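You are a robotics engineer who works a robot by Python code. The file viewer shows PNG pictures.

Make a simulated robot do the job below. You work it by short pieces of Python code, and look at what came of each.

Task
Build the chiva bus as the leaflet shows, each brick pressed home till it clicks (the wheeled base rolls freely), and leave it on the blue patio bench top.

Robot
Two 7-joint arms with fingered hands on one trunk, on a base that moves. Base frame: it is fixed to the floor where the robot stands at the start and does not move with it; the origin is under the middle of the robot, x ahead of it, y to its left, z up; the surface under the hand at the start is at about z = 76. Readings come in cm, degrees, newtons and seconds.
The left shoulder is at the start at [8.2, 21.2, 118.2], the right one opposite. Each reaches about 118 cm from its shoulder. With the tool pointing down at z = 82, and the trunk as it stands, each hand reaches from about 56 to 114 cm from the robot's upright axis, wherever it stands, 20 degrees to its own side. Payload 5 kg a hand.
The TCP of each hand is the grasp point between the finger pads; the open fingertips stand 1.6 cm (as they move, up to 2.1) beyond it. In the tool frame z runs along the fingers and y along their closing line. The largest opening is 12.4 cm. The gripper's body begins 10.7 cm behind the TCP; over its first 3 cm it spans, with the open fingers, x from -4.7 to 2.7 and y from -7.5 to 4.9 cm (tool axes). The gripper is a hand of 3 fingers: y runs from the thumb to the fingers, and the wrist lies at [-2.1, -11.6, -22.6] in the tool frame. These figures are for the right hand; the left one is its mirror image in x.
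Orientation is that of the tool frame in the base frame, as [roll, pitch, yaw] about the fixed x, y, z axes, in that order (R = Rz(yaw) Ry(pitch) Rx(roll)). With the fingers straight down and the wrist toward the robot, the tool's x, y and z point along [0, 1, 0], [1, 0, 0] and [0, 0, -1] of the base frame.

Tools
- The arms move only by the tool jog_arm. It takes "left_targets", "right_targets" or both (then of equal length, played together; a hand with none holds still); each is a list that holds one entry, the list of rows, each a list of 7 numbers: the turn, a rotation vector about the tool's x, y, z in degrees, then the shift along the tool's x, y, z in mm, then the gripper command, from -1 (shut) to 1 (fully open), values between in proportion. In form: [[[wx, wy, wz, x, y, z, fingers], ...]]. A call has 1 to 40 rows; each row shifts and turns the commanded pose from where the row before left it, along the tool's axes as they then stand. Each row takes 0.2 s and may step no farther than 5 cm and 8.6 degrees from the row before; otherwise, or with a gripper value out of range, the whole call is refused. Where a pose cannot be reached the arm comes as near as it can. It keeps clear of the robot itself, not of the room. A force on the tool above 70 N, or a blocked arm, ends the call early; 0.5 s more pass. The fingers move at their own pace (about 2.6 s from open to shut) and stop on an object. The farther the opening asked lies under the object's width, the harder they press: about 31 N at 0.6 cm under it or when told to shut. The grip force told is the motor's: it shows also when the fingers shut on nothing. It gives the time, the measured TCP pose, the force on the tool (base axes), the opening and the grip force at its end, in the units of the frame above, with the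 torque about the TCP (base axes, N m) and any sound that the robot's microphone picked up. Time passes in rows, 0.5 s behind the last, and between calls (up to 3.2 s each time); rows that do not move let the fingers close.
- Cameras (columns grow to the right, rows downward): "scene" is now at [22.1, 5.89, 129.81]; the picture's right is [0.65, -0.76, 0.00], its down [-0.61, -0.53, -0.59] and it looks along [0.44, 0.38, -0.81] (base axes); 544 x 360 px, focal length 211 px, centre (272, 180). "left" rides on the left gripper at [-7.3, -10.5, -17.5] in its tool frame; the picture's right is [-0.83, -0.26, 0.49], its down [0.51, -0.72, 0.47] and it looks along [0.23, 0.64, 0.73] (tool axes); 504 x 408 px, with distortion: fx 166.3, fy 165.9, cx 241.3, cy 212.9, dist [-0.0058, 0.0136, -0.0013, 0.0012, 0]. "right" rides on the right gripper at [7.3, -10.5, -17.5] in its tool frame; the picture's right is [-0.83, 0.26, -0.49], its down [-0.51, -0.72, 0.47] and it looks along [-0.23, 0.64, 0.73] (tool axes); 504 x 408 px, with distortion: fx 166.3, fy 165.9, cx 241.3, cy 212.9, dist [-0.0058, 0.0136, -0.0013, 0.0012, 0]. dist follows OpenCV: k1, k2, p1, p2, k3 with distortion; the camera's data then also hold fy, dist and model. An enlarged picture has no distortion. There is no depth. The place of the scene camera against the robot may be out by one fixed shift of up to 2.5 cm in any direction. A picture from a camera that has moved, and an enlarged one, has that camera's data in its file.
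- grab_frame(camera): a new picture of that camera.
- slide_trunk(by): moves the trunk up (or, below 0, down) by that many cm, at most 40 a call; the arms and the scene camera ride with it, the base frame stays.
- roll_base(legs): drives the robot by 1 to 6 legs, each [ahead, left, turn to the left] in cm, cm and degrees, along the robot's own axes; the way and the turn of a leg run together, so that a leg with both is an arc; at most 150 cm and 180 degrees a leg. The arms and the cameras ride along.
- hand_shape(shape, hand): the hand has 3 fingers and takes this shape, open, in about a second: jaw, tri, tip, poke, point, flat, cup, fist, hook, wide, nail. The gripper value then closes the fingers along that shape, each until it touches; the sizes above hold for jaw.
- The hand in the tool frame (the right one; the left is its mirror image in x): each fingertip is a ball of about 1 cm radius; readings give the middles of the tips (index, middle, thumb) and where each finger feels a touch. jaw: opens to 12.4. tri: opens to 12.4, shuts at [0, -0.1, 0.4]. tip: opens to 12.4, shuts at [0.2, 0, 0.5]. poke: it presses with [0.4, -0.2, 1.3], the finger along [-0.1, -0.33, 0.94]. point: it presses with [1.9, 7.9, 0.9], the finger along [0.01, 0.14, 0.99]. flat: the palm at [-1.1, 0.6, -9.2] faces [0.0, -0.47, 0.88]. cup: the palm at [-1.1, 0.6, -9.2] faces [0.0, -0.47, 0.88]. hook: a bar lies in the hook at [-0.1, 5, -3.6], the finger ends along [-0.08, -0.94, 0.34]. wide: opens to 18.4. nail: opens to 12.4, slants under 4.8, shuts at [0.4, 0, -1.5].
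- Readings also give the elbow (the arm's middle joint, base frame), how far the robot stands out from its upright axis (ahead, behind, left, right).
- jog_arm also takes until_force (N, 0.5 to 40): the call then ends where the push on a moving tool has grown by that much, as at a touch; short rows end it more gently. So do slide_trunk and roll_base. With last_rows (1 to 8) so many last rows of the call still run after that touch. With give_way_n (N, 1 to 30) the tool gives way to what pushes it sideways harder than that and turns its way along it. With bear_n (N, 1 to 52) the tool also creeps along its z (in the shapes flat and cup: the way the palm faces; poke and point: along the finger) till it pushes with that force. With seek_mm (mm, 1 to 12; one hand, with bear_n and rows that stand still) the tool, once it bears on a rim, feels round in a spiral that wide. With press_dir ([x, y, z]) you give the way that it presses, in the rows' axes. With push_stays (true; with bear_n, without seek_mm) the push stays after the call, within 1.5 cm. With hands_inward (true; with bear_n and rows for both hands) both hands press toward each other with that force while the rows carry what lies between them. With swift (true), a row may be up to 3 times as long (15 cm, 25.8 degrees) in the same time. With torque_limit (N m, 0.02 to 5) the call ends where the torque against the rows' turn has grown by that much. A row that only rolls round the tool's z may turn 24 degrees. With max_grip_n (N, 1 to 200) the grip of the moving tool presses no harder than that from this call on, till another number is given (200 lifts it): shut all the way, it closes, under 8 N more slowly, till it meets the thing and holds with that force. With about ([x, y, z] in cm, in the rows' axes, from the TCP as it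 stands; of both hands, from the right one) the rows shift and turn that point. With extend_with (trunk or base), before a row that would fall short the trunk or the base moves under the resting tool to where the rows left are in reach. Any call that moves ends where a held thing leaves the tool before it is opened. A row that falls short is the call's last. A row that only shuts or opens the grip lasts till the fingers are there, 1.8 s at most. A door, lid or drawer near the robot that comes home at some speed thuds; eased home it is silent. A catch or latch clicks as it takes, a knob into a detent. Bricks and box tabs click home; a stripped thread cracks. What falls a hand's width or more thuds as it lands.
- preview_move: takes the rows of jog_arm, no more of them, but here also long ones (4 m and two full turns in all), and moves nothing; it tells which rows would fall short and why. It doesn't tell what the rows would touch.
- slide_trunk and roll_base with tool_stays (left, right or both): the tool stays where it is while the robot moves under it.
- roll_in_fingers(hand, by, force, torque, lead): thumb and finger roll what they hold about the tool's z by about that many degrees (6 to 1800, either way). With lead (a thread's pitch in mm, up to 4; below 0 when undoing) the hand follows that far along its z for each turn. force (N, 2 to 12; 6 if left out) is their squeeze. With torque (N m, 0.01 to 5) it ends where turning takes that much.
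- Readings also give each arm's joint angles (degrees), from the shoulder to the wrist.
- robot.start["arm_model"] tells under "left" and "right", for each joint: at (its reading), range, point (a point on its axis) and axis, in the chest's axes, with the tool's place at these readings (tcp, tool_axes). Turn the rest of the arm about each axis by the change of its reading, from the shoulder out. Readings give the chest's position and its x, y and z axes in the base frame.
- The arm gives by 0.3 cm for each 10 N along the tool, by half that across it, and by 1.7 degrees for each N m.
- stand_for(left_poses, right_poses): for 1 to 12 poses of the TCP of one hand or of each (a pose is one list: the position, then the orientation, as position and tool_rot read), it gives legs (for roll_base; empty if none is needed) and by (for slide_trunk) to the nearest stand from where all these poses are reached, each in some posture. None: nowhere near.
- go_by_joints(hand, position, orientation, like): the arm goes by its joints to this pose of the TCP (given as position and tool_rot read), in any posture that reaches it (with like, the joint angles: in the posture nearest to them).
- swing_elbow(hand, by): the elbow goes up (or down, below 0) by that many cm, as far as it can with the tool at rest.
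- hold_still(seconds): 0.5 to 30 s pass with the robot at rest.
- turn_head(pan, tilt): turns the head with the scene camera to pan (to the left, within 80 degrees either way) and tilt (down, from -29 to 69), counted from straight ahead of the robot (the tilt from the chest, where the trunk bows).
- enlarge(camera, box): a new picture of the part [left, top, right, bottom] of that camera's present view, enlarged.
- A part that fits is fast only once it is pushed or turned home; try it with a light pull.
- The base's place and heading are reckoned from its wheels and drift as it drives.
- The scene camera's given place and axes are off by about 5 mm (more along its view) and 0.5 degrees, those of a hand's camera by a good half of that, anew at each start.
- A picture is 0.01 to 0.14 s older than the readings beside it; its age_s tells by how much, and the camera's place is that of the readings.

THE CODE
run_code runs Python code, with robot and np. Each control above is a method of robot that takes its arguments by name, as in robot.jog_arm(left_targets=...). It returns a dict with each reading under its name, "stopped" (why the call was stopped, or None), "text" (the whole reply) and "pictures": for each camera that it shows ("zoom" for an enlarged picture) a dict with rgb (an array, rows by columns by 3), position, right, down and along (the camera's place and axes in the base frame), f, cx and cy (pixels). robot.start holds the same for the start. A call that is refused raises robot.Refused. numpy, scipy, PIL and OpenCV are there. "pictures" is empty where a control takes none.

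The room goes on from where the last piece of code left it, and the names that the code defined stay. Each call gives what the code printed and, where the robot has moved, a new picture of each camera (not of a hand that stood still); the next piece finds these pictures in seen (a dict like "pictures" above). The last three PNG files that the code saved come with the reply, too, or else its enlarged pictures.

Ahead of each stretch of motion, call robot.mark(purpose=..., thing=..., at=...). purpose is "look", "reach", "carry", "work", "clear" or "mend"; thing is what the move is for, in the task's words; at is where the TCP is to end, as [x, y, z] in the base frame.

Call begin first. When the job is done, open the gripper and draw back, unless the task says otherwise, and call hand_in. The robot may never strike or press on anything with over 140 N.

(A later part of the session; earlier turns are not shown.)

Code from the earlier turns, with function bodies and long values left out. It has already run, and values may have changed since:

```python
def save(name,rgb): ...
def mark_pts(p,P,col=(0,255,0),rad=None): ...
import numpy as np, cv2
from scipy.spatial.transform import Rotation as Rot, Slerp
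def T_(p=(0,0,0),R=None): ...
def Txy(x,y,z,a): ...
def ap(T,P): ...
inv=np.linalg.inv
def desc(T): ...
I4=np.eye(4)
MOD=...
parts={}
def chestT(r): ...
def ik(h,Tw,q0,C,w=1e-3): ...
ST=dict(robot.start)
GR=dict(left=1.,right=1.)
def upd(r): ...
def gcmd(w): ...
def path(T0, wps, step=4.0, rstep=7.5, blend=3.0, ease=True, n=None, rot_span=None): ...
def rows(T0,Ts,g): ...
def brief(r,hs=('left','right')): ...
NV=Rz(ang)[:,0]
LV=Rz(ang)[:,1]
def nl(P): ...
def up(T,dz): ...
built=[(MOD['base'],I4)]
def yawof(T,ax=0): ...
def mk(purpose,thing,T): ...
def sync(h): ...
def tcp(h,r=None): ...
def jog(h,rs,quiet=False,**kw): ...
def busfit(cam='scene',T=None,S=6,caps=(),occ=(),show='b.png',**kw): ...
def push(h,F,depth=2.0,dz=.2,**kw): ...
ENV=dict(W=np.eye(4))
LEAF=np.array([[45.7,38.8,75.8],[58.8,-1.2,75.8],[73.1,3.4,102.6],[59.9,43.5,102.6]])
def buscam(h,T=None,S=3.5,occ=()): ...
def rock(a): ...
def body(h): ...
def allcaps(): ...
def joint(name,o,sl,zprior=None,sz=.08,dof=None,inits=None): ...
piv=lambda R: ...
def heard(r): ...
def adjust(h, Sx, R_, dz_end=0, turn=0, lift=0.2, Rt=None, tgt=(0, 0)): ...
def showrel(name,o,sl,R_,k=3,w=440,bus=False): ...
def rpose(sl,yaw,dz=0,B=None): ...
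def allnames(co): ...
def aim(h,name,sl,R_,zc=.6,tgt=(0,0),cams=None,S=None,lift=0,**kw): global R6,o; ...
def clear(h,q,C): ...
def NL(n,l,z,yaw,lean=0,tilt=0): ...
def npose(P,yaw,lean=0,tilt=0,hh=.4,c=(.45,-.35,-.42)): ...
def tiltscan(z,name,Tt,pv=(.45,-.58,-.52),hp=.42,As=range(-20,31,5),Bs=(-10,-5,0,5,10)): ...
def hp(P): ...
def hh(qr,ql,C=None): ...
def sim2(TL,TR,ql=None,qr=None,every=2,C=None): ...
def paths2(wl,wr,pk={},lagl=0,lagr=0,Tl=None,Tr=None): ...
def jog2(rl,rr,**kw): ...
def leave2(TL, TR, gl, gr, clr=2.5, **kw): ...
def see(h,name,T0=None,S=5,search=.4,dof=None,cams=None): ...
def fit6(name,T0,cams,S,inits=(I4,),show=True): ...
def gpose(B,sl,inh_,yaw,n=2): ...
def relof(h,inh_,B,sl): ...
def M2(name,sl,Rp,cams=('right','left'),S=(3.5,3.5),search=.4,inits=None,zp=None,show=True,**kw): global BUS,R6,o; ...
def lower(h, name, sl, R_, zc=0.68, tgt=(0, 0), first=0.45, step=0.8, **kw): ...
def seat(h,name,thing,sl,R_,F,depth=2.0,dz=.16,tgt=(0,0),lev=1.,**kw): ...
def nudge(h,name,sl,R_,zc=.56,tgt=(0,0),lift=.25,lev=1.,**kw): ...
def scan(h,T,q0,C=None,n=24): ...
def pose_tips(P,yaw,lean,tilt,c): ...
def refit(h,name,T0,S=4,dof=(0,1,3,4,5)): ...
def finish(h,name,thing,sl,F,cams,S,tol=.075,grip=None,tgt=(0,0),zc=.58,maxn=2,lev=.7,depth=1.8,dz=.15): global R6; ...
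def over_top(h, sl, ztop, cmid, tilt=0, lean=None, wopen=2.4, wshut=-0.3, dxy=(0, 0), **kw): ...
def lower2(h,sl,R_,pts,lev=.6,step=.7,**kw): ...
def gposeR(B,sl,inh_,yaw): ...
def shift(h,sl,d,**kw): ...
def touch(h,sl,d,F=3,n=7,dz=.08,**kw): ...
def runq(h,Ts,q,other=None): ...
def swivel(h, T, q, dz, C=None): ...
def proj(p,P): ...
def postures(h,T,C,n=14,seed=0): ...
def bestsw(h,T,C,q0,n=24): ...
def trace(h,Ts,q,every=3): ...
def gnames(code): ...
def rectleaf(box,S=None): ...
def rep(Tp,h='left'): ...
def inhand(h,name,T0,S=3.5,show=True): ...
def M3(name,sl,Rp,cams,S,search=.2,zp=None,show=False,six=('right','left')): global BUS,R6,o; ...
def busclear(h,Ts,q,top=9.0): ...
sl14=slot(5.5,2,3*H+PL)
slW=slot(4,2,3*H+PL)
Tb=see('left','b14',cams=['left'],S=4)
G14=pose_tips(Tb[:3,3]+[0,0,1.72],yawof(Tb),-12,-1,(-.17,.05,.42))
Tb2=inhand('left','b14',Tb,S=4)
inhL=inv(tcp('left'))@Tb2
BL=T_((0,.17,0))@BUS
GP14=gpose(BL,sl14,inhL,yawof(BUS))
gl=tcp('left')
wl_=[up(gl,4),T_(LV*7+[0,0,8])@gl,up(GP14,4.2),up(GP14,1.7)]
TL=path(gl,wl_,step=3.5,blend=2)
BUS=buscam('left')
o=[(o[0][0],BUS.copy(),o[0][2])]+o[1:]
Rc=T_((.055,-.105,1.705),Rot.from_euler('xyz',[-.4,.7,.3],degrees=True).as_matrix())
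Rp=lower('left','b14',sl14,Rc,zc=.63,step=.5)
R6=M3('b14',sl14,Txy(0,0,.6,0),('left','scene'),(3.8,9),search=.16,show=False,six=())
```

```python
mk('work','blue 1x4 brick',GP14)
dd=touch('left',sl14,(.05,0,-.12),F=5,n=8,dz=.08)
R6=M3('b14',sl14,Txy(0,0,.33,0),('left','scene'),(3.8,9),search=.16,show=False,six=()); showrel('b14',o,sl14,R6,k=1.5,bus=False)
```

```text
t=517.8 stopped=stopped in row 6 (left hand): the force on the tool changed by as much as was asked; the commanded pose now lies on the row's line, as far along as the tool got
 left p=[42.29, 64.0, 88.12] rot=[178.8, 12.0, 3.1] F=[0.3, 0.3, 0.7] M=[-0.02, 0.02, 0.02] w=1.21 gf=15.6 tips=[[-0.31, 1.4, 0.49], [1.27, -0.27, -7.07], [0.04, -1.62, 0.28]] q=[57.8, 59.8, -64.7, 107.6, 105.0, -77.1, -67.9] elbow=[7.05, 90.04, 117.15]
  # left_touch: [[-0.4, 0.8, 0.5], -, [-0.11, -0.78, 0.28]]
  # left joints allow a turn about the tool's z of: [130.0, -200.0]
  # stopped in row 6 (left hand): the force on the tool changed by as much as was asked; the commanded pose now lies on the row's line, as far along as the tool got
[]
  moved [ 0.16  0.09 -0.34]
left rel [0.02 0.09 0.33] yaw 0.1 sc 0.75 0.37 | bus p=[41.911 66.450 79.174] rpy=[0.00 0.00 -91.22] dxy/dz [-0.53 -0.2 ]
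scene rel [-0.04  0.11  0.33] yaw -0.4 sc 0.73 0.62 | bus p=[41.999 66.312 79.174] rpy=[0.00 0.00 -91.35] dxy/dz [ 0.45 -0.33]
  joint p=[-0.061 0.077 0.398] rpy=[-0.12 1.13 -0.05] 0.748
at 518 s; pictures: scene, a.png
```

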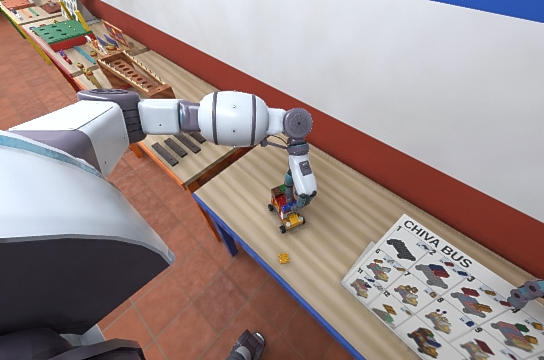

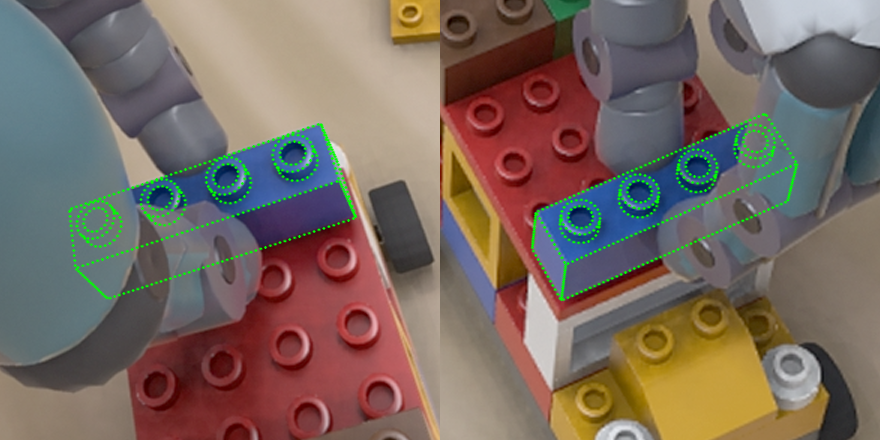

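```python
Sx=BUS@sl14; g0=tcp('left'); A=Sx[:3,:3]
g1=T_(A@np.array([.02,-.05,.07]))@g0; g2=T_(A@np.array([.04,-.10,.05]))@g0
r=jog('left',rows(g0,[g1,g2,g2]+[up(g2,-.07*k) for k in range(1,8)],GR['left']),until_force=5); print(heard(r))
R6=M3('b14',sl14,Txy(0,0,.33,0),('left','scene'),(3.8,9),search=.16,show=False,six=())
```

```text
t=520.3 stopped=stopped in row 10 (left hand): the force on the tool changed by as much as was asked; the commanded pose now lies on the row's line, as far along as the tool got
 left p=[42.15, 63.91, 87.99] rot=[178.8, 12.0, 3.1] F=[0.5, 0.3, -0.3] M=[0.02, -0.02, 0.02] w=1.21 gf=15.6 tips=[[-0.31, 1.4, 0.49], [1.27, -0.27, -7.07], [0.04, -1.62, 0.28]] q=[57.6, 59.8, -64.6, 107.7, 104.9, -77.1, -67.8] elbow=[7.03, 89.93, 116.99]
  # left_touch: [[-0.29, 0.7, 0.46], -, [-0.12, -0.78, 0.27]]
  # left joints allow a turn about the tool's z of: [130.0, -200.0]
  # stopped in row 10 (left hand): the force on the tool changed by as much as was asked; the commanded pose now lies on the row's line, as far along as the tool got
[]
left rel [ 0.   -0.03  0.33] yaw -0.3 sc 0.74 0.35 | bus p=[41.993 66.546 79.174] rpy=[0.00 0.00 -91.28] dxy/dz [-0.53 -0.2 ]
scene rel [ 0.04 -0.02  0.33] yaw -0.0 sc 0.75 0.62 | bus p=[42.001 66.289 79.174] rpy=[0.00 0.00 -91.39] dxy/dz [ 0.45 -0.33]
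  joint p=[-0.011 -0.004 0.293] rpy=[0.29 0.86 -0.09] 0.754
at 520 s; pictures: scene, 1730_zoom.png, 1732_zoom.png
```

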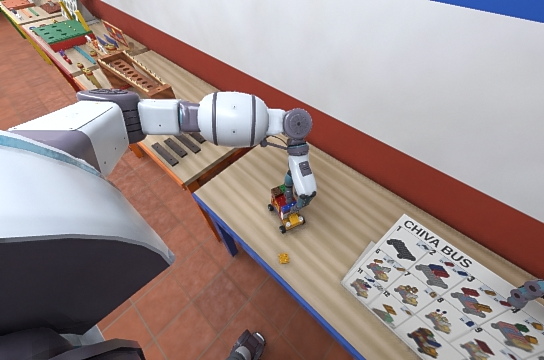

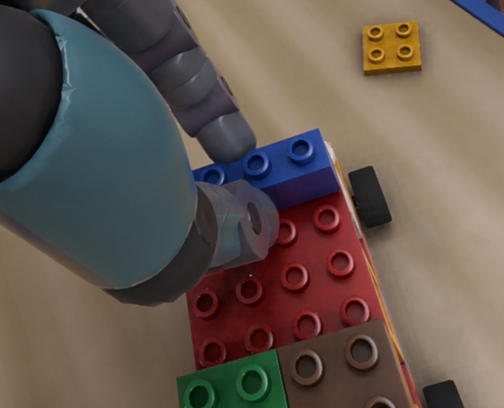

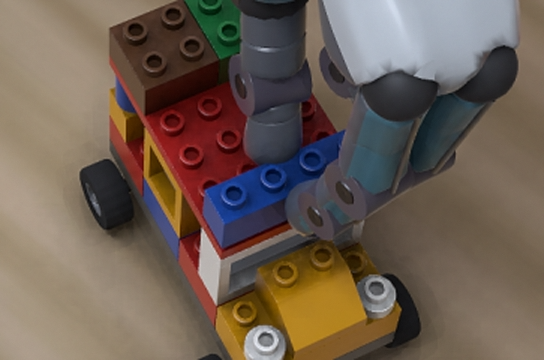

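```python
r=push('left',27,depth=2.0,dz=.14,max_grip_n=20); print(heard(r))
R6=M3('b14',sl14,Txy(0,0,.05,0),('left','scene'),(3.8,9),search=.16,show=False,six=())
```

```text
t=523.1 stopped=stopped in row 11 (left hand): the force on the tool changed by as much as was asked; the commanded pose now lies on the row's line, as far along as the tool got
 left p=[42.19, 64.08, 87.62] rot=[178.8, 12.0, 3.1] F=[-0.1, 0.0, 4.6] M=[0.01, -0.03, -0.01] w=1.2 gf=19.9 tips=[[-0.31, 1.4, 0.49], [1.27, -0.27, -7.07], [0.04, -1.62, 0.28]] q=[57.2, 59.6, -64.4, 107.3, 104.6, -77.1, -68.1] elbow=[6.86, 89.76, 116.87]
  # left_touch: [[-0.21, 0.74, 0.45], -, [-0.12, -0.85, 0.28]]
  # left joints allow a turn about the tool's z of: [130.0, -200.0]
  # heard: click
  # stopped in row 11 (left hand): the force on the tool changed by as much as was asked; the commanded pose now lies on the row's line, as far along as the tool got
['heard: click']
left rel [-0.   -0.01  0.05] yaw 0.1 sc 0.74 0.36 | bus p=[41.921 66.550 79.174] rpy=[0.00 0.00 -91.40] dxy/dz [-0.53 -0.2 ]
scene rel [ 0.05 -0.02  0.05] yaw -0.0 sc 0.74 0.63 | bus p=[42.005 66.312 79.174] rpy=[0.00 0.00 -91.40] dxy/dz [ 0.45 -0.33]
  joint p=[0.005 0.017 0.013] rpy=[0.52 0.41 0.08] 0.755
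at 524 s; pictures: scene, left, 1737_zoom.png, 1739_zoom.png
```

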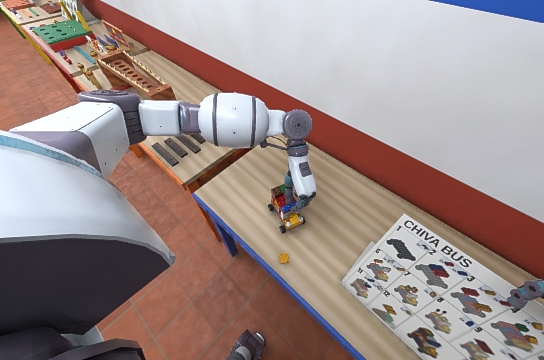

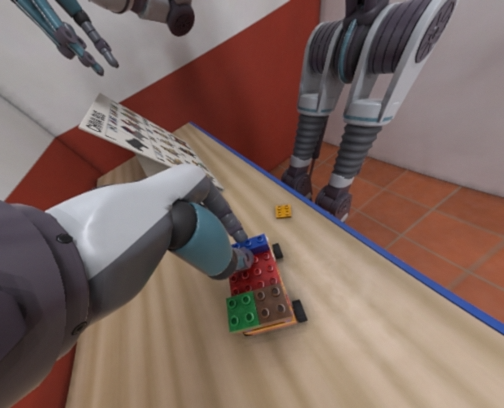

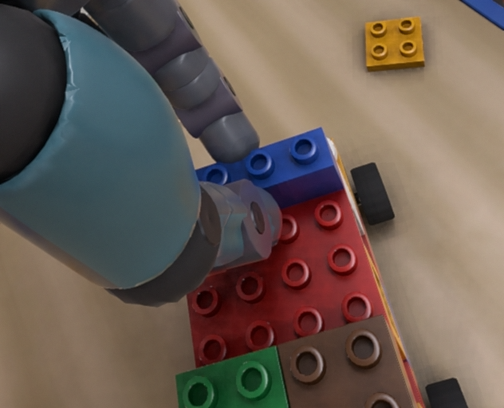

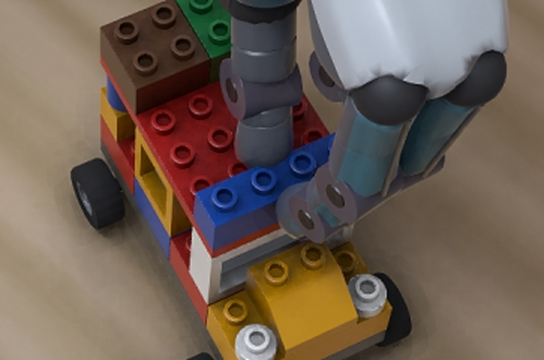

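```python
built.append((MOD[parts['b14'][0]],sl14))
C0=chestT(ST); gl=tcp('left'); ql=np.array(ST['left_joint angles']); qr=np.array(ST['right_joint angles']); bx,by,bh=ST['robot x, y, heading']; print(bx,by,bh,desc(C0),ST['stands out'])
Tw=parts['white'][1]
def baseD(turn,ahead=0,left=0):
    B0=Txy(bx,by,0,bh); return B0@Txy(ahead,left,0,turn)@inv(B0)
def runC(h,Ts,q,Cq):
    w=(99,''); em=0
    for T in Ts:
        q,e,_=ik(h,T,np.array(q,float),Cq); em=max(em,e); w=min(w,clear(h,q,Cq))
    return q,round(float(em),2),w
for turn,ah,lf in((-30,4,0),(-40,0,0),(-40,4,0),(-50,0,0),(-50,3,5)):
  D=baseD(turn,ah,lf); C1=D@C0
  for ln in(-4,4):
    GW=pose_tips(Tw[:3,3]+[0,0,1.78],yawof(Tw)-270,ln,0,(-.12,0,.42))
    top=T_(NV*1)@up(GW,31); pre=inv(D)@top
    q1,e1,w1=runC('left',path(gl,[up(gl,6),pre]),ql,C0)
    wt=min(min(clear('left',q1,baseD(turn*s,ah*s,lf*s)@C0),clear('right',qr,baseD(turn*s,ah*s,lf*s)@C0)) for s in np.linspace(0,1,9))
    q2,e2,w2=runC('left',path(top,[T_(NV*1)@up(GW,10),GW]),q1,C1)
    print(turn,ah,lf,ln,'pre',np.round(nl(pre[:3,3])),np.round(q1),e1,w1,'| turn',wt,'| down',np.round(q2),e2,w2)
```

```text
8.86 24.97 22.1 p=[9.510 25.270 135.660] rpy=[-0.00 13.31 22.17] [62.5, 26.0, 69.9, 71.8]
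-30 4 0 -4 pre [85. 24.] [ 81.  35. -62.  94.  94. -74. -29.] 0.0 (7.9, 'back wall/wr') | turn (3.9, 'back wall/wr') | down [ 63.  30. -69.  79.  86. -57. -47.] 0.0 (2.1, 'leaflet/fa')
-30 4 0 4 pre [85. 24.] [ 80.  36. -62. 100.  86. -71. -28.] 0.0 (9.3, 'leaflet/hand') | turn (7.0, 'back wall/wr') | down [ 61.  32. -69.  85.  77. -52. -44.] 0.0 (0.1, 'leaflet/fa')
-40 0 0 -4 pre [86. 38.] [ 78.  47. -59.  95.  96. -73. -31.] 0.0 (8.9, 'back wall/wr') | turn (2.3, 'back wall/wr') | down [ 60.  41. -65.  80.  90. -55. -49.] 0.0 (2.1, 'leaflet/fa')
-40 0 0 4 pre [86. 38.] [ 77.  49. -58. 101.  89. -70. -30.] 0.0 (11.4, 'back wall/hand') | turn (5.3, 'back wall/wr') | down [ 59.  43. -65.  86.  82. -49. -46.] 0.0 (0.2, 'leaflet/fa')
-40 4 0 -4 pre [83. 35.] [ 78.  48. -59. 101.  94. -72. -26.] 0.0 (11.8, 'back wall/wr') | turn (3.5, 'back wall/wr') | down [ 59.  42. -66.  86.  87. -53. -43.] 0.0 (3.5, 'leaflet/fa')
-40 4 0 4 pre [83. 35.] [ 76.  49. -58. 106.  87. -69. -25.] 0.0 (14.4, 'back wall/hand') | turn (6.6, 'back wall/wr') | down [ 57.  44. -66.  92.  77. -48. -39.] 0.0 (1.6, 'leaflet/fa')
-50 0 0 -4 pre [82. 50.] [ 74.  61. -55. 101.  99. -69. -29.] 0.0 (14.1, 'back wall/hand') | turn (2.3, 'back wall/wr') | down [ 55.  53. -62.  87.  93. -49. -46.] 0.0 (3.7, 'leaflet/fa')
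-50 0 0 4 pre [82. 50.] [ 72.  63. -55. 107.  92. -65. -28.] 0.0 (15.2, 'back wall/hand') | turn (5.4, 'back wall/wr') | down [ 54.  55. -63.  92.  84. -43. -42.] 0.0 (2.0, 'leaflet/fa')
-50 3 5 -4 pre [84. 44.] [ 76.  56. -57. 100.  95. -69. -24.] 0.0 (12.1, 'back wall/hand') | turn (1.5, 'back wall/wr') | down [ 57.  48. -64.  86.  88. -49. -41.] 0.0 (4.6, 'leaflet/fa')
-50 3 5 4 pre [84. 44.] [ 74.  57. -56. 106.  87. -66. -22.] 0.0 (13.2, 'back wall/hand') | turn (4.6, 'back wall/wr') | down [ 56.  50. -64.  91.  78. -44. -36.] 0.0 (2.8, 'leaflet/fa')
at 524 s; pictures: none, as the robot has not moved
```

```python
for turn in(-38,-45):
  D=baseD(turn); C1=D@C0
  for dz in(6,10):
    GW=pose_tips(Tw[:3,3]+[0,0,1.78],yawof(Tw)-270,-4,0,(-.12,0,.42))
    top=pose_tips(Tw[:3,3]+[0,0,32],yawof(Tw)-270,8,0,(-.12,0,.42)); pre=inv(D)@top
    g1=up(gl,6); q0_,_,_=ik('left',g1,ql,C0); qs_,e=swivel('left',g1,q0_,dz,C0)
    q1,e1,w1=runC('left',path(g1,[pre]),qs_,C0)
    wt=min(min(clear('left',q1,baseD(turn*s)@C0),clear('right',qr,baseD(turn*s)@C0)) for s in np.linspace(0,1,9))
    q2,e2,w2=runC('left',path(top,[T_(NV*.5)@up(GW,16),GW]),q1,C1)
    print(turn,dz,np.round(qs_),round(e,1),'pre',np.round(nl(pre[:3,3])),np.round(q1),e1,w1,'| turn',wt,'| down',np.round(q2),e2,w2,hh(qr,q2,C1))
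```

```text
-38 6 [ 78.  64. -84. 111. 114. -72. -68.] 0.0 pre [86. 35.] [ 92.  51. -79. 103.  93. -56. -29.] 0.0 (12.3, 'back wall/hand') | turn (6.9, 'right wall/el') | down [ 72.  40. -83.  79. 101. -47. -50.] 0.0 (3.5, 'leaflet/fa') (44.3, 'hand/hand')
-38 10 [ 90.  64. -99. 111. 118. -67. -70.] 0.0 pre [86. 35.] [104.  51. -95. 103.  99. -48. -30.] 0.0 (12.3, 'back wall/hand') | turn (6.9, 'right wall/el') | down [ 80.  40. -96.  79. 110. -40. -53.] 0.0 (4.7, 'leaflet/fa') (44.3, 'hand/hand')
-45 6 [ 78.  64. -84. 111. 114. -72. -68.] 0.0 pre [84. 43.] [ 90.  61. -78. 108.  92. -55. -27.] 0.0 (14.3, 'back wall/hand') | turn (6.9, 'right wall/el') | down [ 70.  49. -82.  83. 102. -43. -49.] 0.0 (4.6, 'leaflet/fa') (49.8, 'hand/hand')
-45 10 [ 90.  64. -99. 111. 118. -67. -70.] 0.0 pre [84. 43.] [103.  61. -95. 108.  97. -48. -27.] 0.0 (14.3, 'back wall/hand') | turn (6.9, 'right wall/el') | down [ 79.  49. -96.  83. 111. -37. -51.] 0.0 (5.8, 'leaflet/fa') (49.8, 'hand/hand')
at 524 s; pictures: none, as the robot has not moved
```

```python
turn=-50; D=baseD(turn); C1=D@C0
GW=pose_tips(Tw[:3,3]+[0,0,1.8],yawof(Tw)-270,-5,0,(-.12,0,.42))
top=pose_tips(Tw[:3,3]+[0,0,32],yawof(Tw)-270,8,0,(-.12,0,.42)); pre=inv(D)@top; print(desc(pre))
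mk('reach','white 2x2 brick',GW)
r=jog('left',rows(gl,[up(gl,.2)],GR['left'])+[[0,0,0,0,0,0,gcmd(2.4)]])
gl=tcp('left'); TL=path(gl,[up(gl,5),pre],step=4.2,blend=2.5)
r=jog('left',rows(gl,TL,np.array([gcmd(2.4)]*2+[gcmd(4.7)]*(len(TL)-2))))
q1=np.array(ST['left_joint angles']); C0=chestT(ST); C1=D@C0
for dz in(4,6,8,10):
    qs_,e=swivel('left',tcp('left'),q1,dz,C0); print(dz,np.round(qs_),round(e,1),runC('left',path(top,[T_(NV*.5)@up(GW,16),GW]),qs_,C1))
BUS=busfit(du=2.5)
```

```text
p=[58.813 74.590 108.404] rpy=[-180.00 -8.00 49.30]
t=525.4 stopped=None
 left p=[42.2, 64.07, 87.66] rot=[178.8, 12.0, 3.1] F=[-0.9, -0.4, -0.7] M=[0.0, 0.01, -0.01] w=2.55 gf=0.1 tips=[[-0.18, 2.23, 0.53], [1.29, -0.38, -5.87], [0.01, -2.31, 0.32]] q=[57.1, 59.7, -64.4, 107.5, 104.6, -77.1, -68.1] elbow=[6.87, 89.9, 116.76]
  # left joints allow a turn about the tool's z of: [130.0, -200.0]
t=527.9 stopped=None
 left p=[58.92, 74.39, 108.42] rot=[179.9, -8.0, 49.5] F=[-0.2, 0.2, -0.2] M=[0.01, -0.01, 0.01] w=4.54 gf=0.0 tips=[[-0.07, 3.26, 0.49], [1.32, -0.4, -5.7], [0.01, -3.38, 0.38]] q=[71.1, 64.2, -55.1, 110.8, 86.5, -62.4, -25.1] elbow=[7.07, 92.45, 124.13]
  # left joints allow a turn about the tool's z of: [170.0, -170.0]
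4 [ 82.  67. -69. 111.  90. -57. -25.] 0.0 (array([ 63.14878289,  54.79696153, -74.53914683,  86.14131761,
       100.10773842, -44.31062199, -47.19861657]), 0.0, (5.0, 'leaflet/fa'))
6 [ 88.  67. -77. 111.  92. -54. -25.] 0.0 (array([ 67.95809648,  55.37592851, -81.71141804,  86.14149133,
       103.80944825, -41.34644381, -48.12207328]), 0.0, (5.6, 'back wall/wr'))
8 [ 95.  68. -85. 111.  93. -51. -25.] 0.0 (array([ 72.80603504,  55.6021917 , -88.86947333,  86.14165644,
       107.73736878, -38.48943429, -49.37963544]), 0.0, (5.6, 'back wall/wr'))
10 [102.  68. -93. 111.  95. -48. -25.] 0.0 (array([ 77.44829223,  55.496914  , -95.71403674,  86.14182088,
       111.8277411 , -35.82523324, -50.96601778]), 0.0, (5.6, 'back wall/wr'))
bus p=[42.009 66.297 79.174] rpy=[0.00 0.00 -91.40] [np.float64(0.69), np.float64(0.69), np.float64(0.33), np.float64(0.28)]
at 528 s; pictures: scene, left, b.png
```

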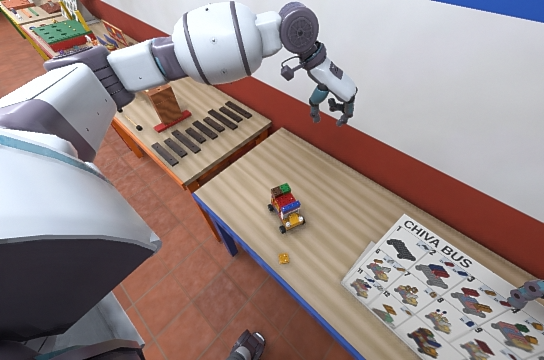

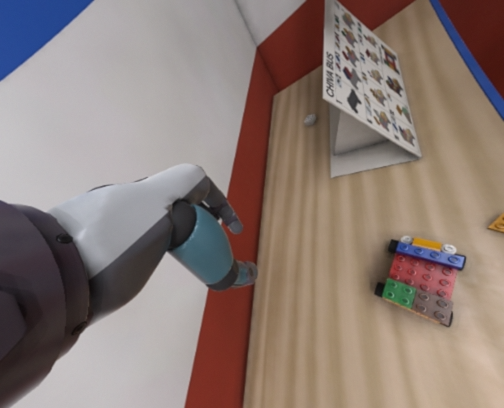

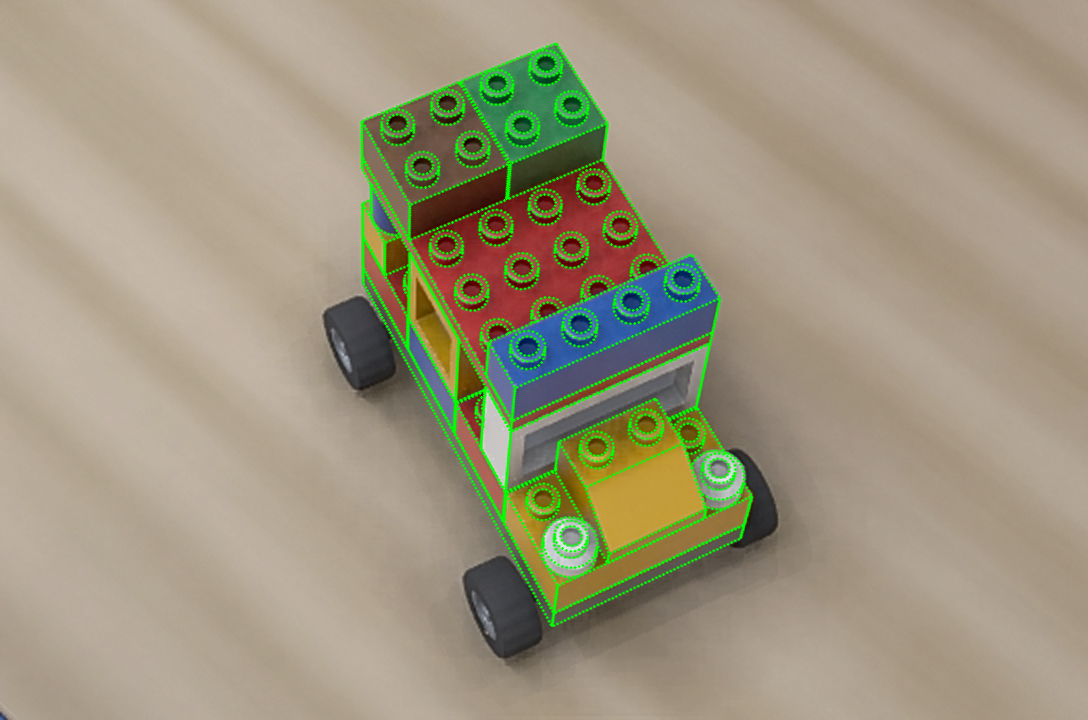

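```python
r=upd(robot.swing_elbow(hand='left',by=8)); sync('left'); brief(r,('left',))
q1=np.array(ST['left_joint angles']); qr=np.array(ST['right_joint angles']); C0=chestT(ST)
wt=min(min(clear('left',q1,baseD(turn*s)@C0),clear('right',qr,baseD(turn*s)@C0)) for s in np.linspace(0,1,11)); print(wt)
assert wt[0]>4
r=upd(robot.roll_base(legs=[[0,0,turn]])); sync('left'); sync('right'); brief(r); print(ST['robot x, y, heading'],ST['stopped'])
C=chestT(ST); print(clear('left',ST['left_joint angles'],C),clear('right',ST['right_joint angles'],C))
Tw=see('left','white',cams=['left'],S=7,search=1.5)
```

```text
t=529.7 stopped=None
 left p=[58.9, 74.51, 108.28] rot=[-180.0, -7.8, 49.3] F=[-0.4, 0.1, -0.2] M=[0.02, 0.02, 0.01] w=4.54 gf=0.0 tips=[[-0.07, 3.26, 0.49], [1.32, -0.4, -5.7], [0.01, -3.38, 0.38]] q=[94.8, 67.6, -85.5, 110.4, 93.6, -51.2, -25.5] elbow=[7.11, 93.62, 132.79]
(7.0, 'right wall/el')
t=532.2 stopped=None
 left p=[79.0, 19.26, 108.5] rot=[-179.8, -7.9, 0.1] F=[0.4, -1.3, 0.2] M=[0.01, 0.03, 0.02] w=4.54 gf=0.0 tips=[[-0.07, 3.26, 0.49], [1.32, -0.4, -5.7], [0.01, -3.38, 0.38]] q=[94.9, 67.5, -85.4, 110.4, 93.5, -51.4, -25.3] elbow=[59.47, 70.83, 132.63]
 right p=[36.77, -18.08, 107.04] rot=[179.6, -10.3, 118.7] F=[0.2, -0.3, 0.5] M=[0.02, 0.0, -0.03] w=4.66 gf=0.1 tips=[[0.05, 3.23, 0.58], [-1.17, -0.43, -5.65], [0.03, -3.27, 0.38]] q=[20.9, 58.7, -1.6, 131.5, 87.9, -80.8, -10.1] elbow=[-10.81, -34.44, 110.96]
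[8.85, 24.9, -27.1] None
(9.8, 'back wall/fa') (11.6, 'right wall/wr')
left white p=[79.085 20.401 75.971] rpy=[0.00 0.00 -179.20] 0.71 d [0.17 1.8 ] | free z: -0.33
at 532 s; pictures: scene, right, left, left_m.png
```

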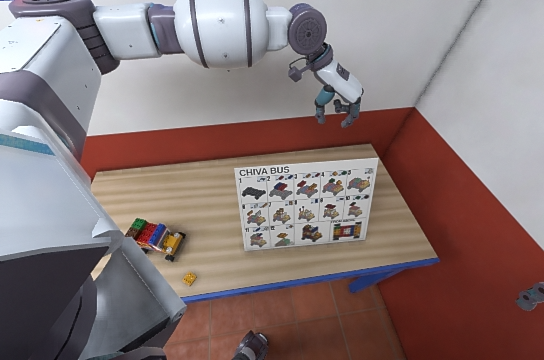

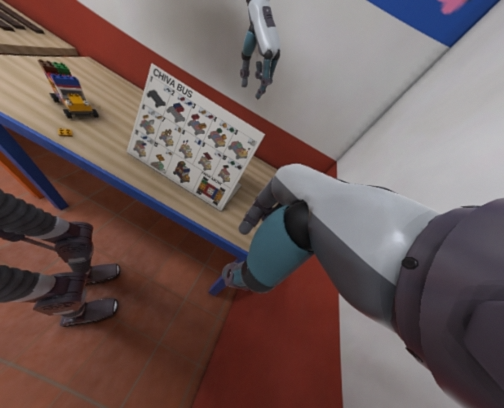

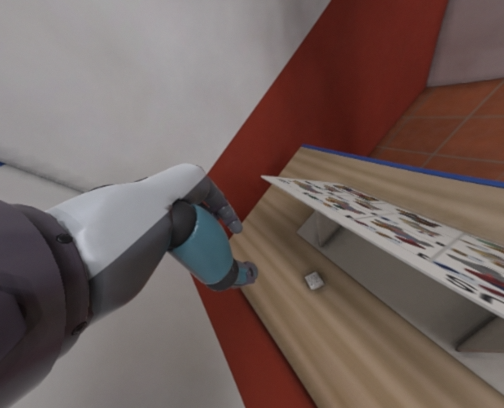

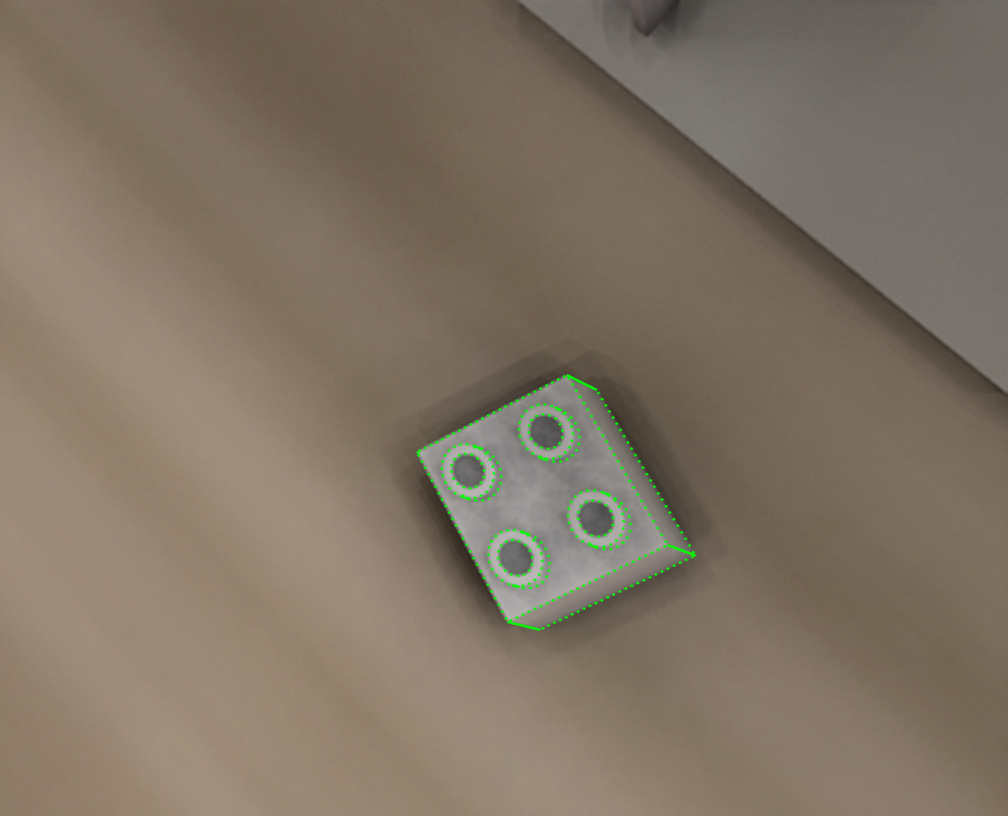

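```python
parts['white'][1]=Tw
B2=busfit(T=baseD(1.5)@BUS,du=2.5,show=None)
Wold=ENV['W'].copy(); print(desc(Wold)); ENV['W']=baseD(1.45)@Wold
GW=pose_tips(Tw[:3,3]+[0,0,1.8],yawof(Tw)+90,-4,0,(-.12,0,.42)); gl=tcp('left')
TL=path(gl,[T_(NV*.5)@up(GW,17),up(GW,.8)],step=3.5); print(len(TL)); q2=trace('left',TL,np.array(ST['left_joint angles']),2)
z=robot.grab_frame(camera='scene')['pictures']['scene']; save('c.png',mark_pts(z,ap(ENV['W'],np.array(LEAF)),rad=.5))
```

```text
bus p=[40.892 67.498 79.174] rpy=[0.00 0.00 -90.00] [np.float64(0.71), np.float64(0.71), np.float64(0.37), np.float64(0.34)]
p=[0.000 0.000 0.000] rpy=[0.00 0.00 0.00]
10
  0 [ 81. -10.] 107 0.0 [ 94.  67. -86. 109.  95. -51. -27.] (9.4, 'back wall/fa') [81. 45.] 132
  2 [81. -9.] 100 0.0 [ 88.  66. -87. 103. 101. -48. -33.] (7.6, 'back wall/wr') [81. 44.] 130
  4 [82. -9.] 93 0.0 [ 83.  63. -88.  97. 105. -46. -39.] (5.9, 'back wall/wr') [81. 42.] 127
  6 [82. -9.] 86 0.0 [ 78.  60. -89.  93. 106. -41. -43.] (6.2, 'back wall/wr') [80. 41.] 124
  8 [81. -9.] 80 0.0 [ 74.  58. -89.  89. 107. -38. -48.] (6.5, 'back wall/wr') [80. 40.] 121
  9 [81. -9.] 79 0.0 [ 73.  57. -89.  88. 107. -37. -48.] (6.3, 'leaflet/fa') [80. 39.] 121
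  worst (5.9, 'back wall/wr')
at 532 s; pictures: c.png
```

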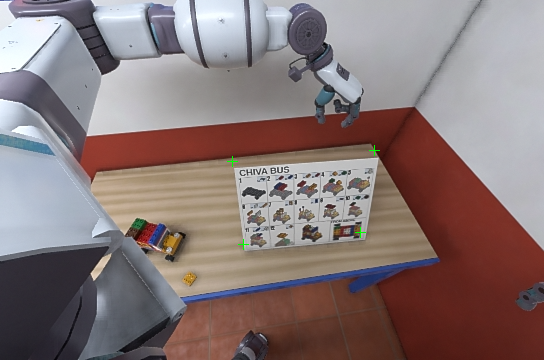

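```python
r=jog('left',rows(gl,TL,GR['left']))
C=chestT(ST); print(clear('left',ST['left_joint angles'],C))
Tw=see('left','white',cams=['left'],S=5,search=.5); parts['white'][1]=Tw
```

```text
t=534.5 stopped=None
 left p=[79.37, 20.32, 78.95] rot=[-180.0, 4.0, 0.8] F=[-0.2, -1.4, 0.5] M=[0.02, 0.0, -0.02] w=4.55 gf=0.0 tips=[[-0.07, 3.26, 0.49], [1.32, -0.4, -5.7], [0.01, -3.38, 0.38]] q=[72.4, 56.8, -88.5, 87.5, 106.0, -37.7, -47.8] elbow=[60.74, 65.08, 120.69]
  # left joints allow a turn about the tool's z of: [140.0, -10.0]
(6.2, 'leaflet/fa')
left white p=[79.233 20.340 75.971] rpy=[0.00 0.00 -179.41] 0.69 d [ 0.15 -0.06] | free z: -0.02
at 535 s; pictures: scene, left, left_m.png
```

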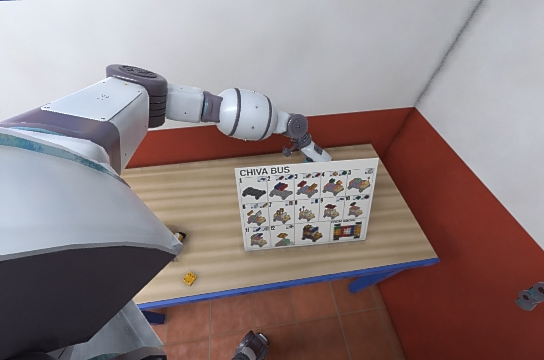

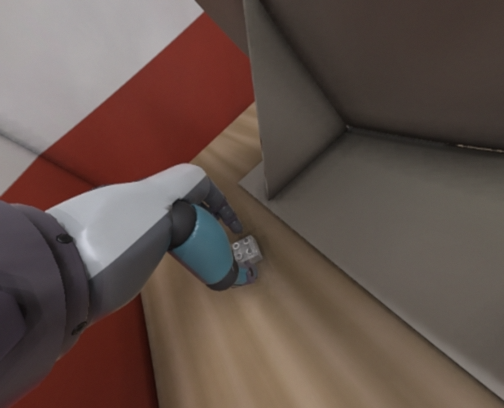

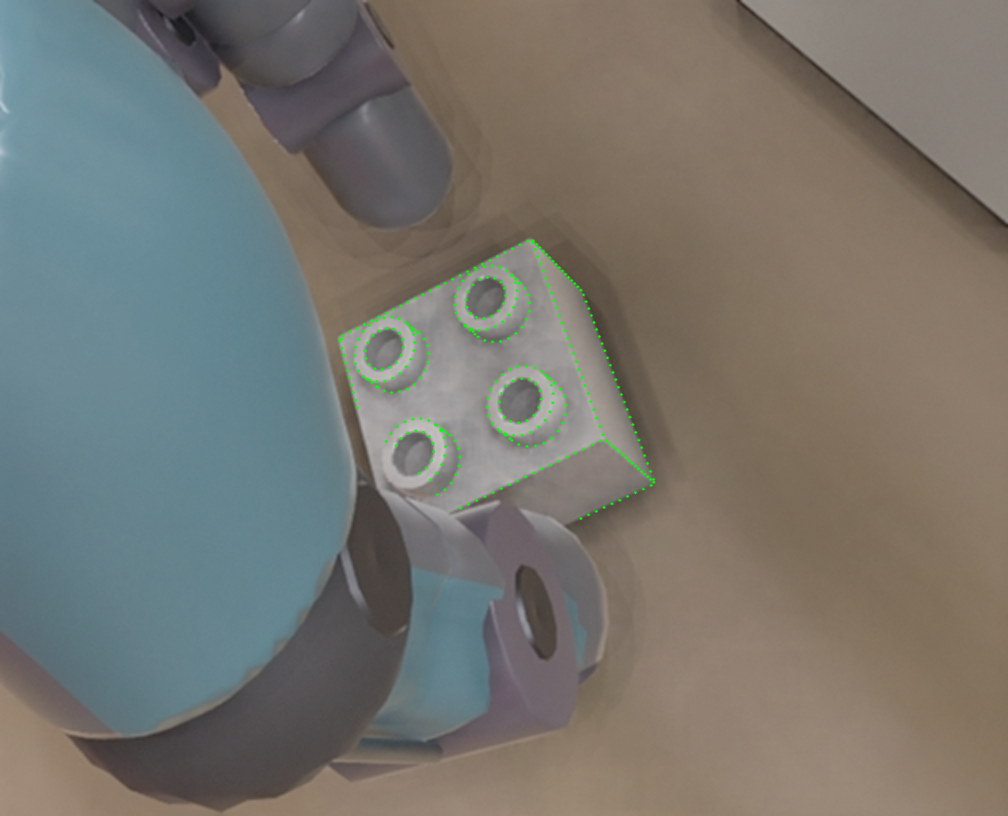

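```python
GW=pose_tips(Tw[:3,3]+[0,0,1.85],yawof(Tw)+90,-4,-1,(-.13,-.03,.42)); gl=tcp('left')
r=jog('left',rows(gl,[GW],GR['left'])+[[0,0,0,0,0,0,gcmd(1.6)]]*2,max_grip_n=18)
Tw2=see('left','white',cams=['left'],S=5); inhL=inv(tcp('left'))@Tw2; print(desc(inhL))
print(np.round([ap(inv(Tw2)@tcp('left'),np.array(f)) for f in ST['left_fingertips']],2))
top=pose_tips(Tw[:3,3]+[0,0,32.5],yawof(Tw)+90,6,-1,(-.12,0,.42)); gl=tcp('left')
TL=path(gl,[T_(NV*.5)@up(gl,16),top],step=4); C=chestT(ST); q2=trace('left',TL,np.array(ST['left_joint angles']),3)
```

```text
t=536.2 stopped=None
 left p=[79.44, 20.43, 78.28] rot=[179.0, 3.6, 0.8] F=[-0.4, -1.0, -0.3] M=[-0.05, 0.03, 0.03] w=2.68 gf=17.9 tips=[[-0.18, 2.07, 0.47], [1.14, -0.49, -6.58], [-0.01, -2.4, 0.29]] q=[72.1, 56.8, -89.1, 86.9, 108.1, -36.3, -50.4] elbow=[60.47, 65.03, 120.32]
  # left_touch: [[-0.21, 1.44, 0.52], -, [0.0, -1.73, 0.29]]
  # left joints allow a turn about the tool's z of: [140.0, -10.0]
left white p=[79.235 20.441 75.971] rpy=[0.00 0.00 178.94] 0.66 d [0.  0.1] | free z: 0.12
p=[0.026 -0.029 2.321] rpy=[178.90 -3.59 -178.00]
[[ 0.02  2.07  1.9 ]
 [-1.65 -0.67  8.8 ]
 [-0.01 -2.41  1.99]]
  0 [82. -9.] 80 0.0 [ 74.  58. -89.  89. 107. -37. -49.] (6.3, 'back wall/wr') [80. 40.] 121
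  3 [82. -9.] 91 0.0 [ 81.  62. -88.  96. 106. -44. -41.] (5.9, 'back wall/wr') [81. 42.] 126
  6 [82. -9.] 102 0.0 [ 89.  67. -86. 104. 101. -48. -33.] (7.6, 'back wall/wr') [81. 45.] 130
  9 [81. -9.] 109 0.0 [ 94.  68. -84. 109.  97. -52. -28.] (8.9, 'back wall/fa') [80. 46.] 132
  worst (5.8, 'back wall/wr')
at 536 s; pictures: scene, left, left_m.png
```

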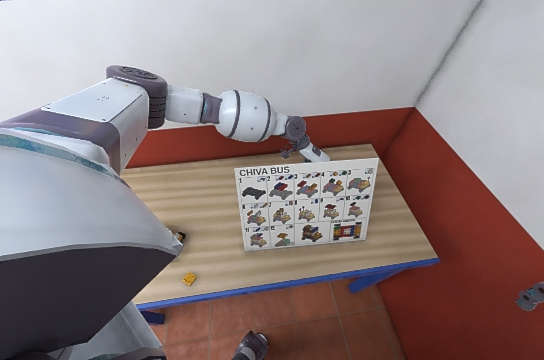

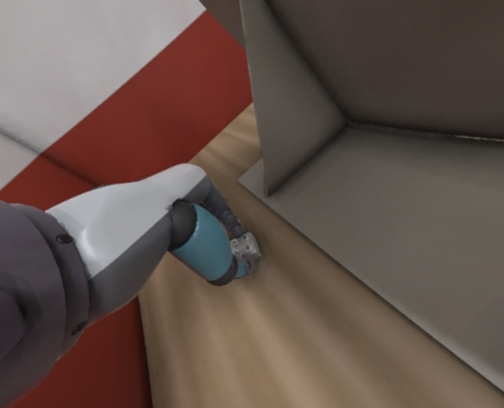

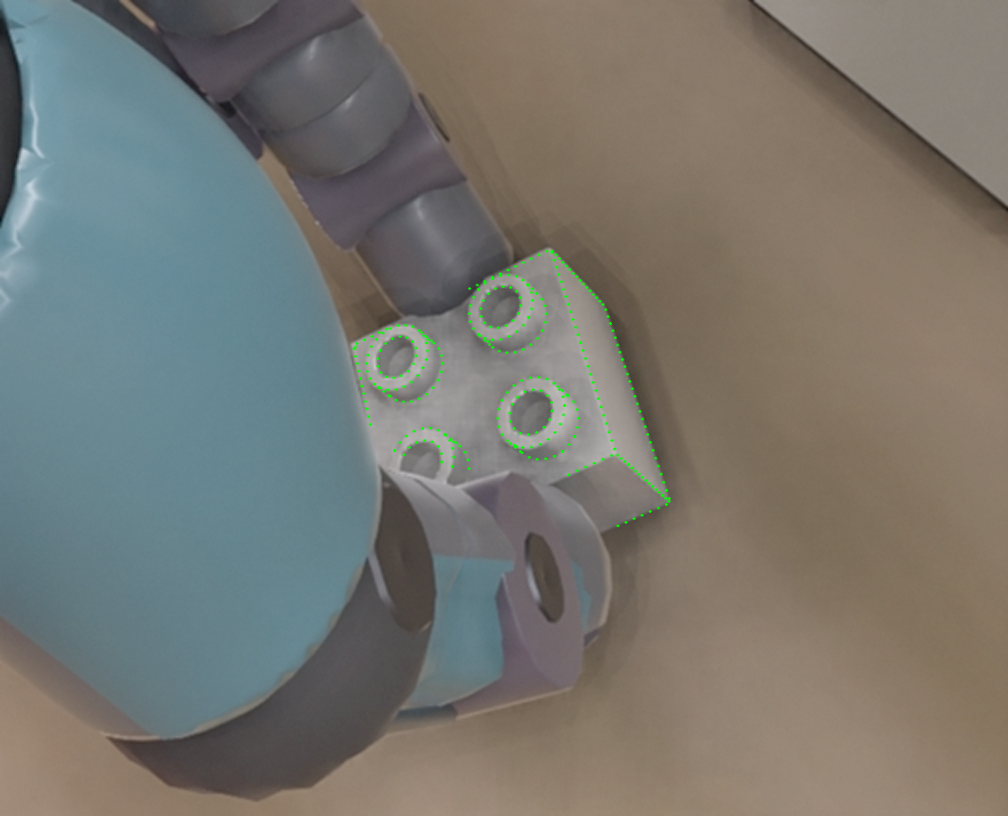

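```python
mk('carry','white 2x2 brick',BUS@slW@T_((0,0,2.3)))
r=jog('left',rows(gl,TL,GR['left']))
assert ST['stopped'] is None and ST['left_grip_force']>12
Th=inhand('left','white',tcp('left')@inhL,S=5,show=False); print(desc(inv(tcp('left'))@Th))
bx,by,bh=ST['robot x, y, heading']; C0=chestT(ST); q1=np.array(ST['left_joint angles']); qr=np.array(ST['right_joint angles'])
wt=min(min(clear('left',q1,baseD(50*s)@C0),clear('right',qr,baseD(50*s)@C0)) for s in np.linspace(0,1,11)); print(wt)
assert wt[0]>4
r=upd(robot.roll_base(legs=[[0,0,50]])); sync('left'); sync('right'); brief(r); print(ST['robot x, y, heading'],ST['stopped'])
B2=busfit(du=2.5); 
```

```text
t=538.7 stopped=None
 left p=[79.45, 20.56, 108.84] rot=[179.1, -5.8, 0.6] F=[0.9, 0.0, -0.4] M=[0.02, 0.0, 0.01] w=2.68 gf=18.3 tips=[[-0.18, 2.07, 0.47], [1.12, -0.28, -7.16], [-0.01, -2.4, 0.29]] q=[93.9, 68.5, -83.7, 108.8, 97.7, -52.2, -28.2] elbow=[58.58, 71.71, 132.27]
  # left_touch: [[-0.14, 1.48, 0.53], -, [-0.03, -1.56, 0.29]]
  # left joints allow a turn about the tool's z of: [160.0, -170.0]
p=[79.695 20.587 106.840] rpy=[0.03 9.88 179.00] 0.67
p=[-0.017 -0.102 2.138] rpy=[179.23 -4.13 -178.34]
(6.6, 'back wall/wr')
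t=541.4 stopped=None
 left p=[58.78, 75.34, 108.91] rot=[179.0, -5.7, 49.7] F=[0.2, 0.2, 0.5] M=[-0.01, -0.02, 0.0] w=2.68 gf=17.8 tips=[[-0.18, 2.07, 0.47], [1.12, -0.28, -7.16], [-0.01, -2.4, 0.29]] q=[93.9, 68.5, -83.7, 108.7, 97.7, -52.1, -28.3] elbow=[6.43, 93.57, 132.53]
 right p=[59.7, 17.72, 107.08] rot=[179.7, -10.3, 167.8] F=[0.0, 0.8, -0.3] M=[0.0, 0.0, 0.0] w=4.66 gf=0.0 tips=[[0.05, 3.23, 0.58], [-1.17, -0.43, -5.65], [0.03, -3.27, 0.38]] q=[21.1, 58.7, -1.8, 131.5, 87.9, -80.9, -10.0] elbow=[40.88, -29.14, 110.98]
  # left_touch: [[-0.21, 1.48, 0.51], -, [0.09, -1.57, 0.24]]
[8.66, 24.84, 22.1] None
bus p=[41.725 66.514 79.174] rpy=[0.00 0.00 -90.95] [np.float64(0.69), np.float64(0.33), np.float64(0.28), np.float64(0.26)]
at 541 s; pictures: scene, right, left, b.png
```

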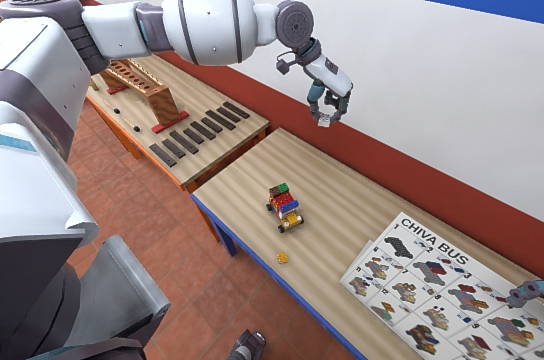

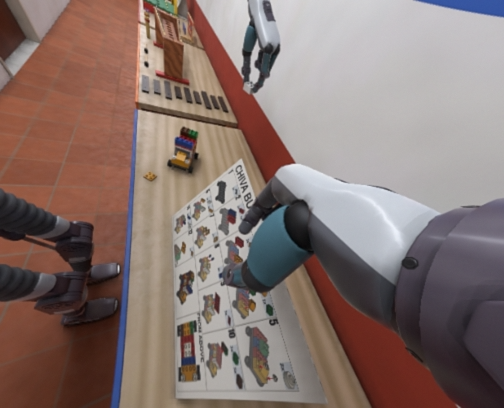

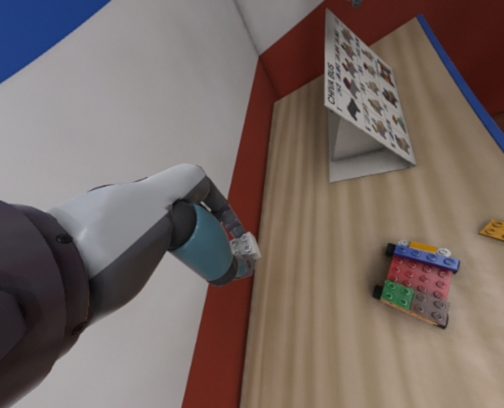

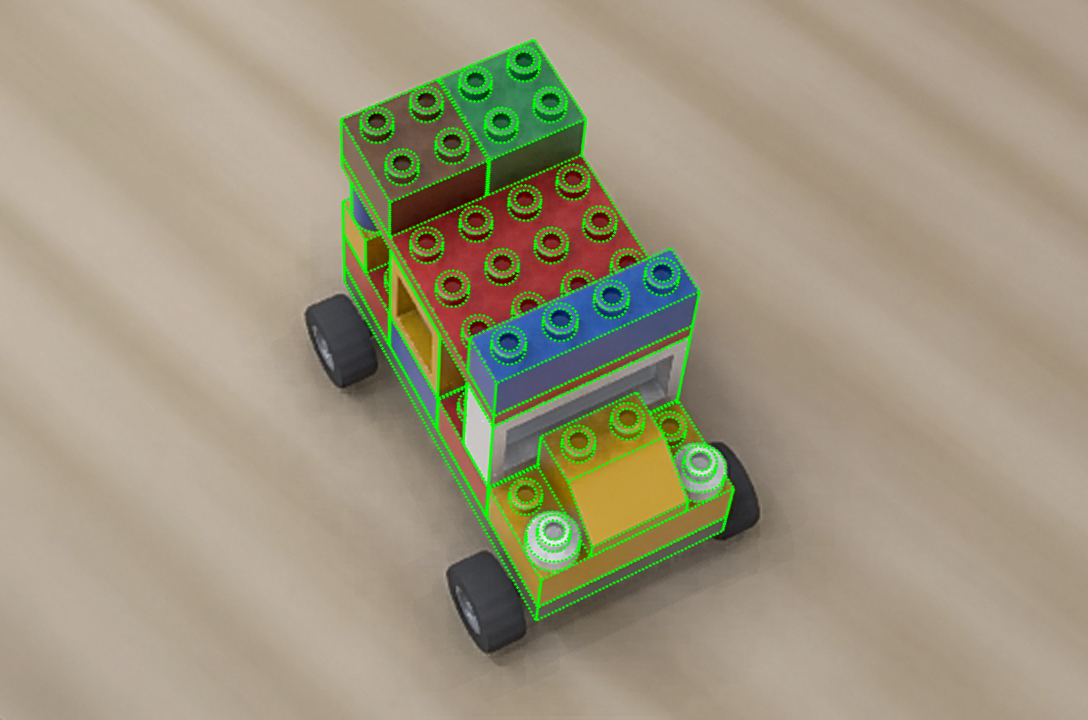

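```python
Dd=B2@inv(BUS); ENV['W']=Dd@Wold; parts['yp'][1]=Dd@parts['yp'][1]; BUS=B2.copy(); C=chestT(ST)
inhL=inhL@I4; inhL[:3,3]=(inhL[:3,3]+np.array([-.017,-.102,2.138]))/2
BL=T_((-.08,.17,0))@BUS
GPw=gpose(BL,slW,inhL,yawof(BUS)+90,4); print(desc(GPw),yawof(GPw,1)); gl=tcp('left')
off=T_(BUS[:3,:3]@np.array([-.45,0,0]))
TL=path(gl,[off@up(GPw,8),off@up(GPw,2.3)],step=3.8); print(len(TL)); q2=trace('left',TL+[GPw] if isinstance(TL,list) else list(TL)+[GPw],np.array(ST['left_joint angles']),3)
print(robot.preview_move(left_targets=[rows(gl,TL,GR['left'])])['text'][:400])
```

```text
p=[41.671 66.821 87.801] rpy=[179.03 3.62 90.99] 1.0484062070271036
10
  0 [80. 50.] 108 0.0 [ 93.  70. -84. 111.  95. -50. -23.] (16.9, 'back wall/hand') [38. 86.] 132
  3 [72. 49.] 102 0.0 [ 87.  78. -88. 126.  72. -43.  11.] (24.4, 'back wall/hand') [32. 88.] 132
  6 [64. 48.] 96 0.0 [ 78.  83. -90. 136.  43. -44.  49.] (25.6, 'leaflet/hand') [27. 89.] 131
  9 [63. 48.] 90 0.0 [ 72.  81. -93. 134.  31. -41.  57.] (22.4, 'bench/hand') [28. 88.] 129
  10 [63. 48.] 88 0.0 [ 70.  79. -94. 132.  26. -40.  60.] (20.1, 'bench/hand') [29. 88.] 128
  worst (16.9, 'back wall/hand')
every row is in reach
left fingertips at the last pose, as now bent (base frame): [[43.7, 67.0, 89.6], [41.2, 68.8, 97.1], [39.2, 67.1, 89.7]]
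at 541 s; pictures: scene
```

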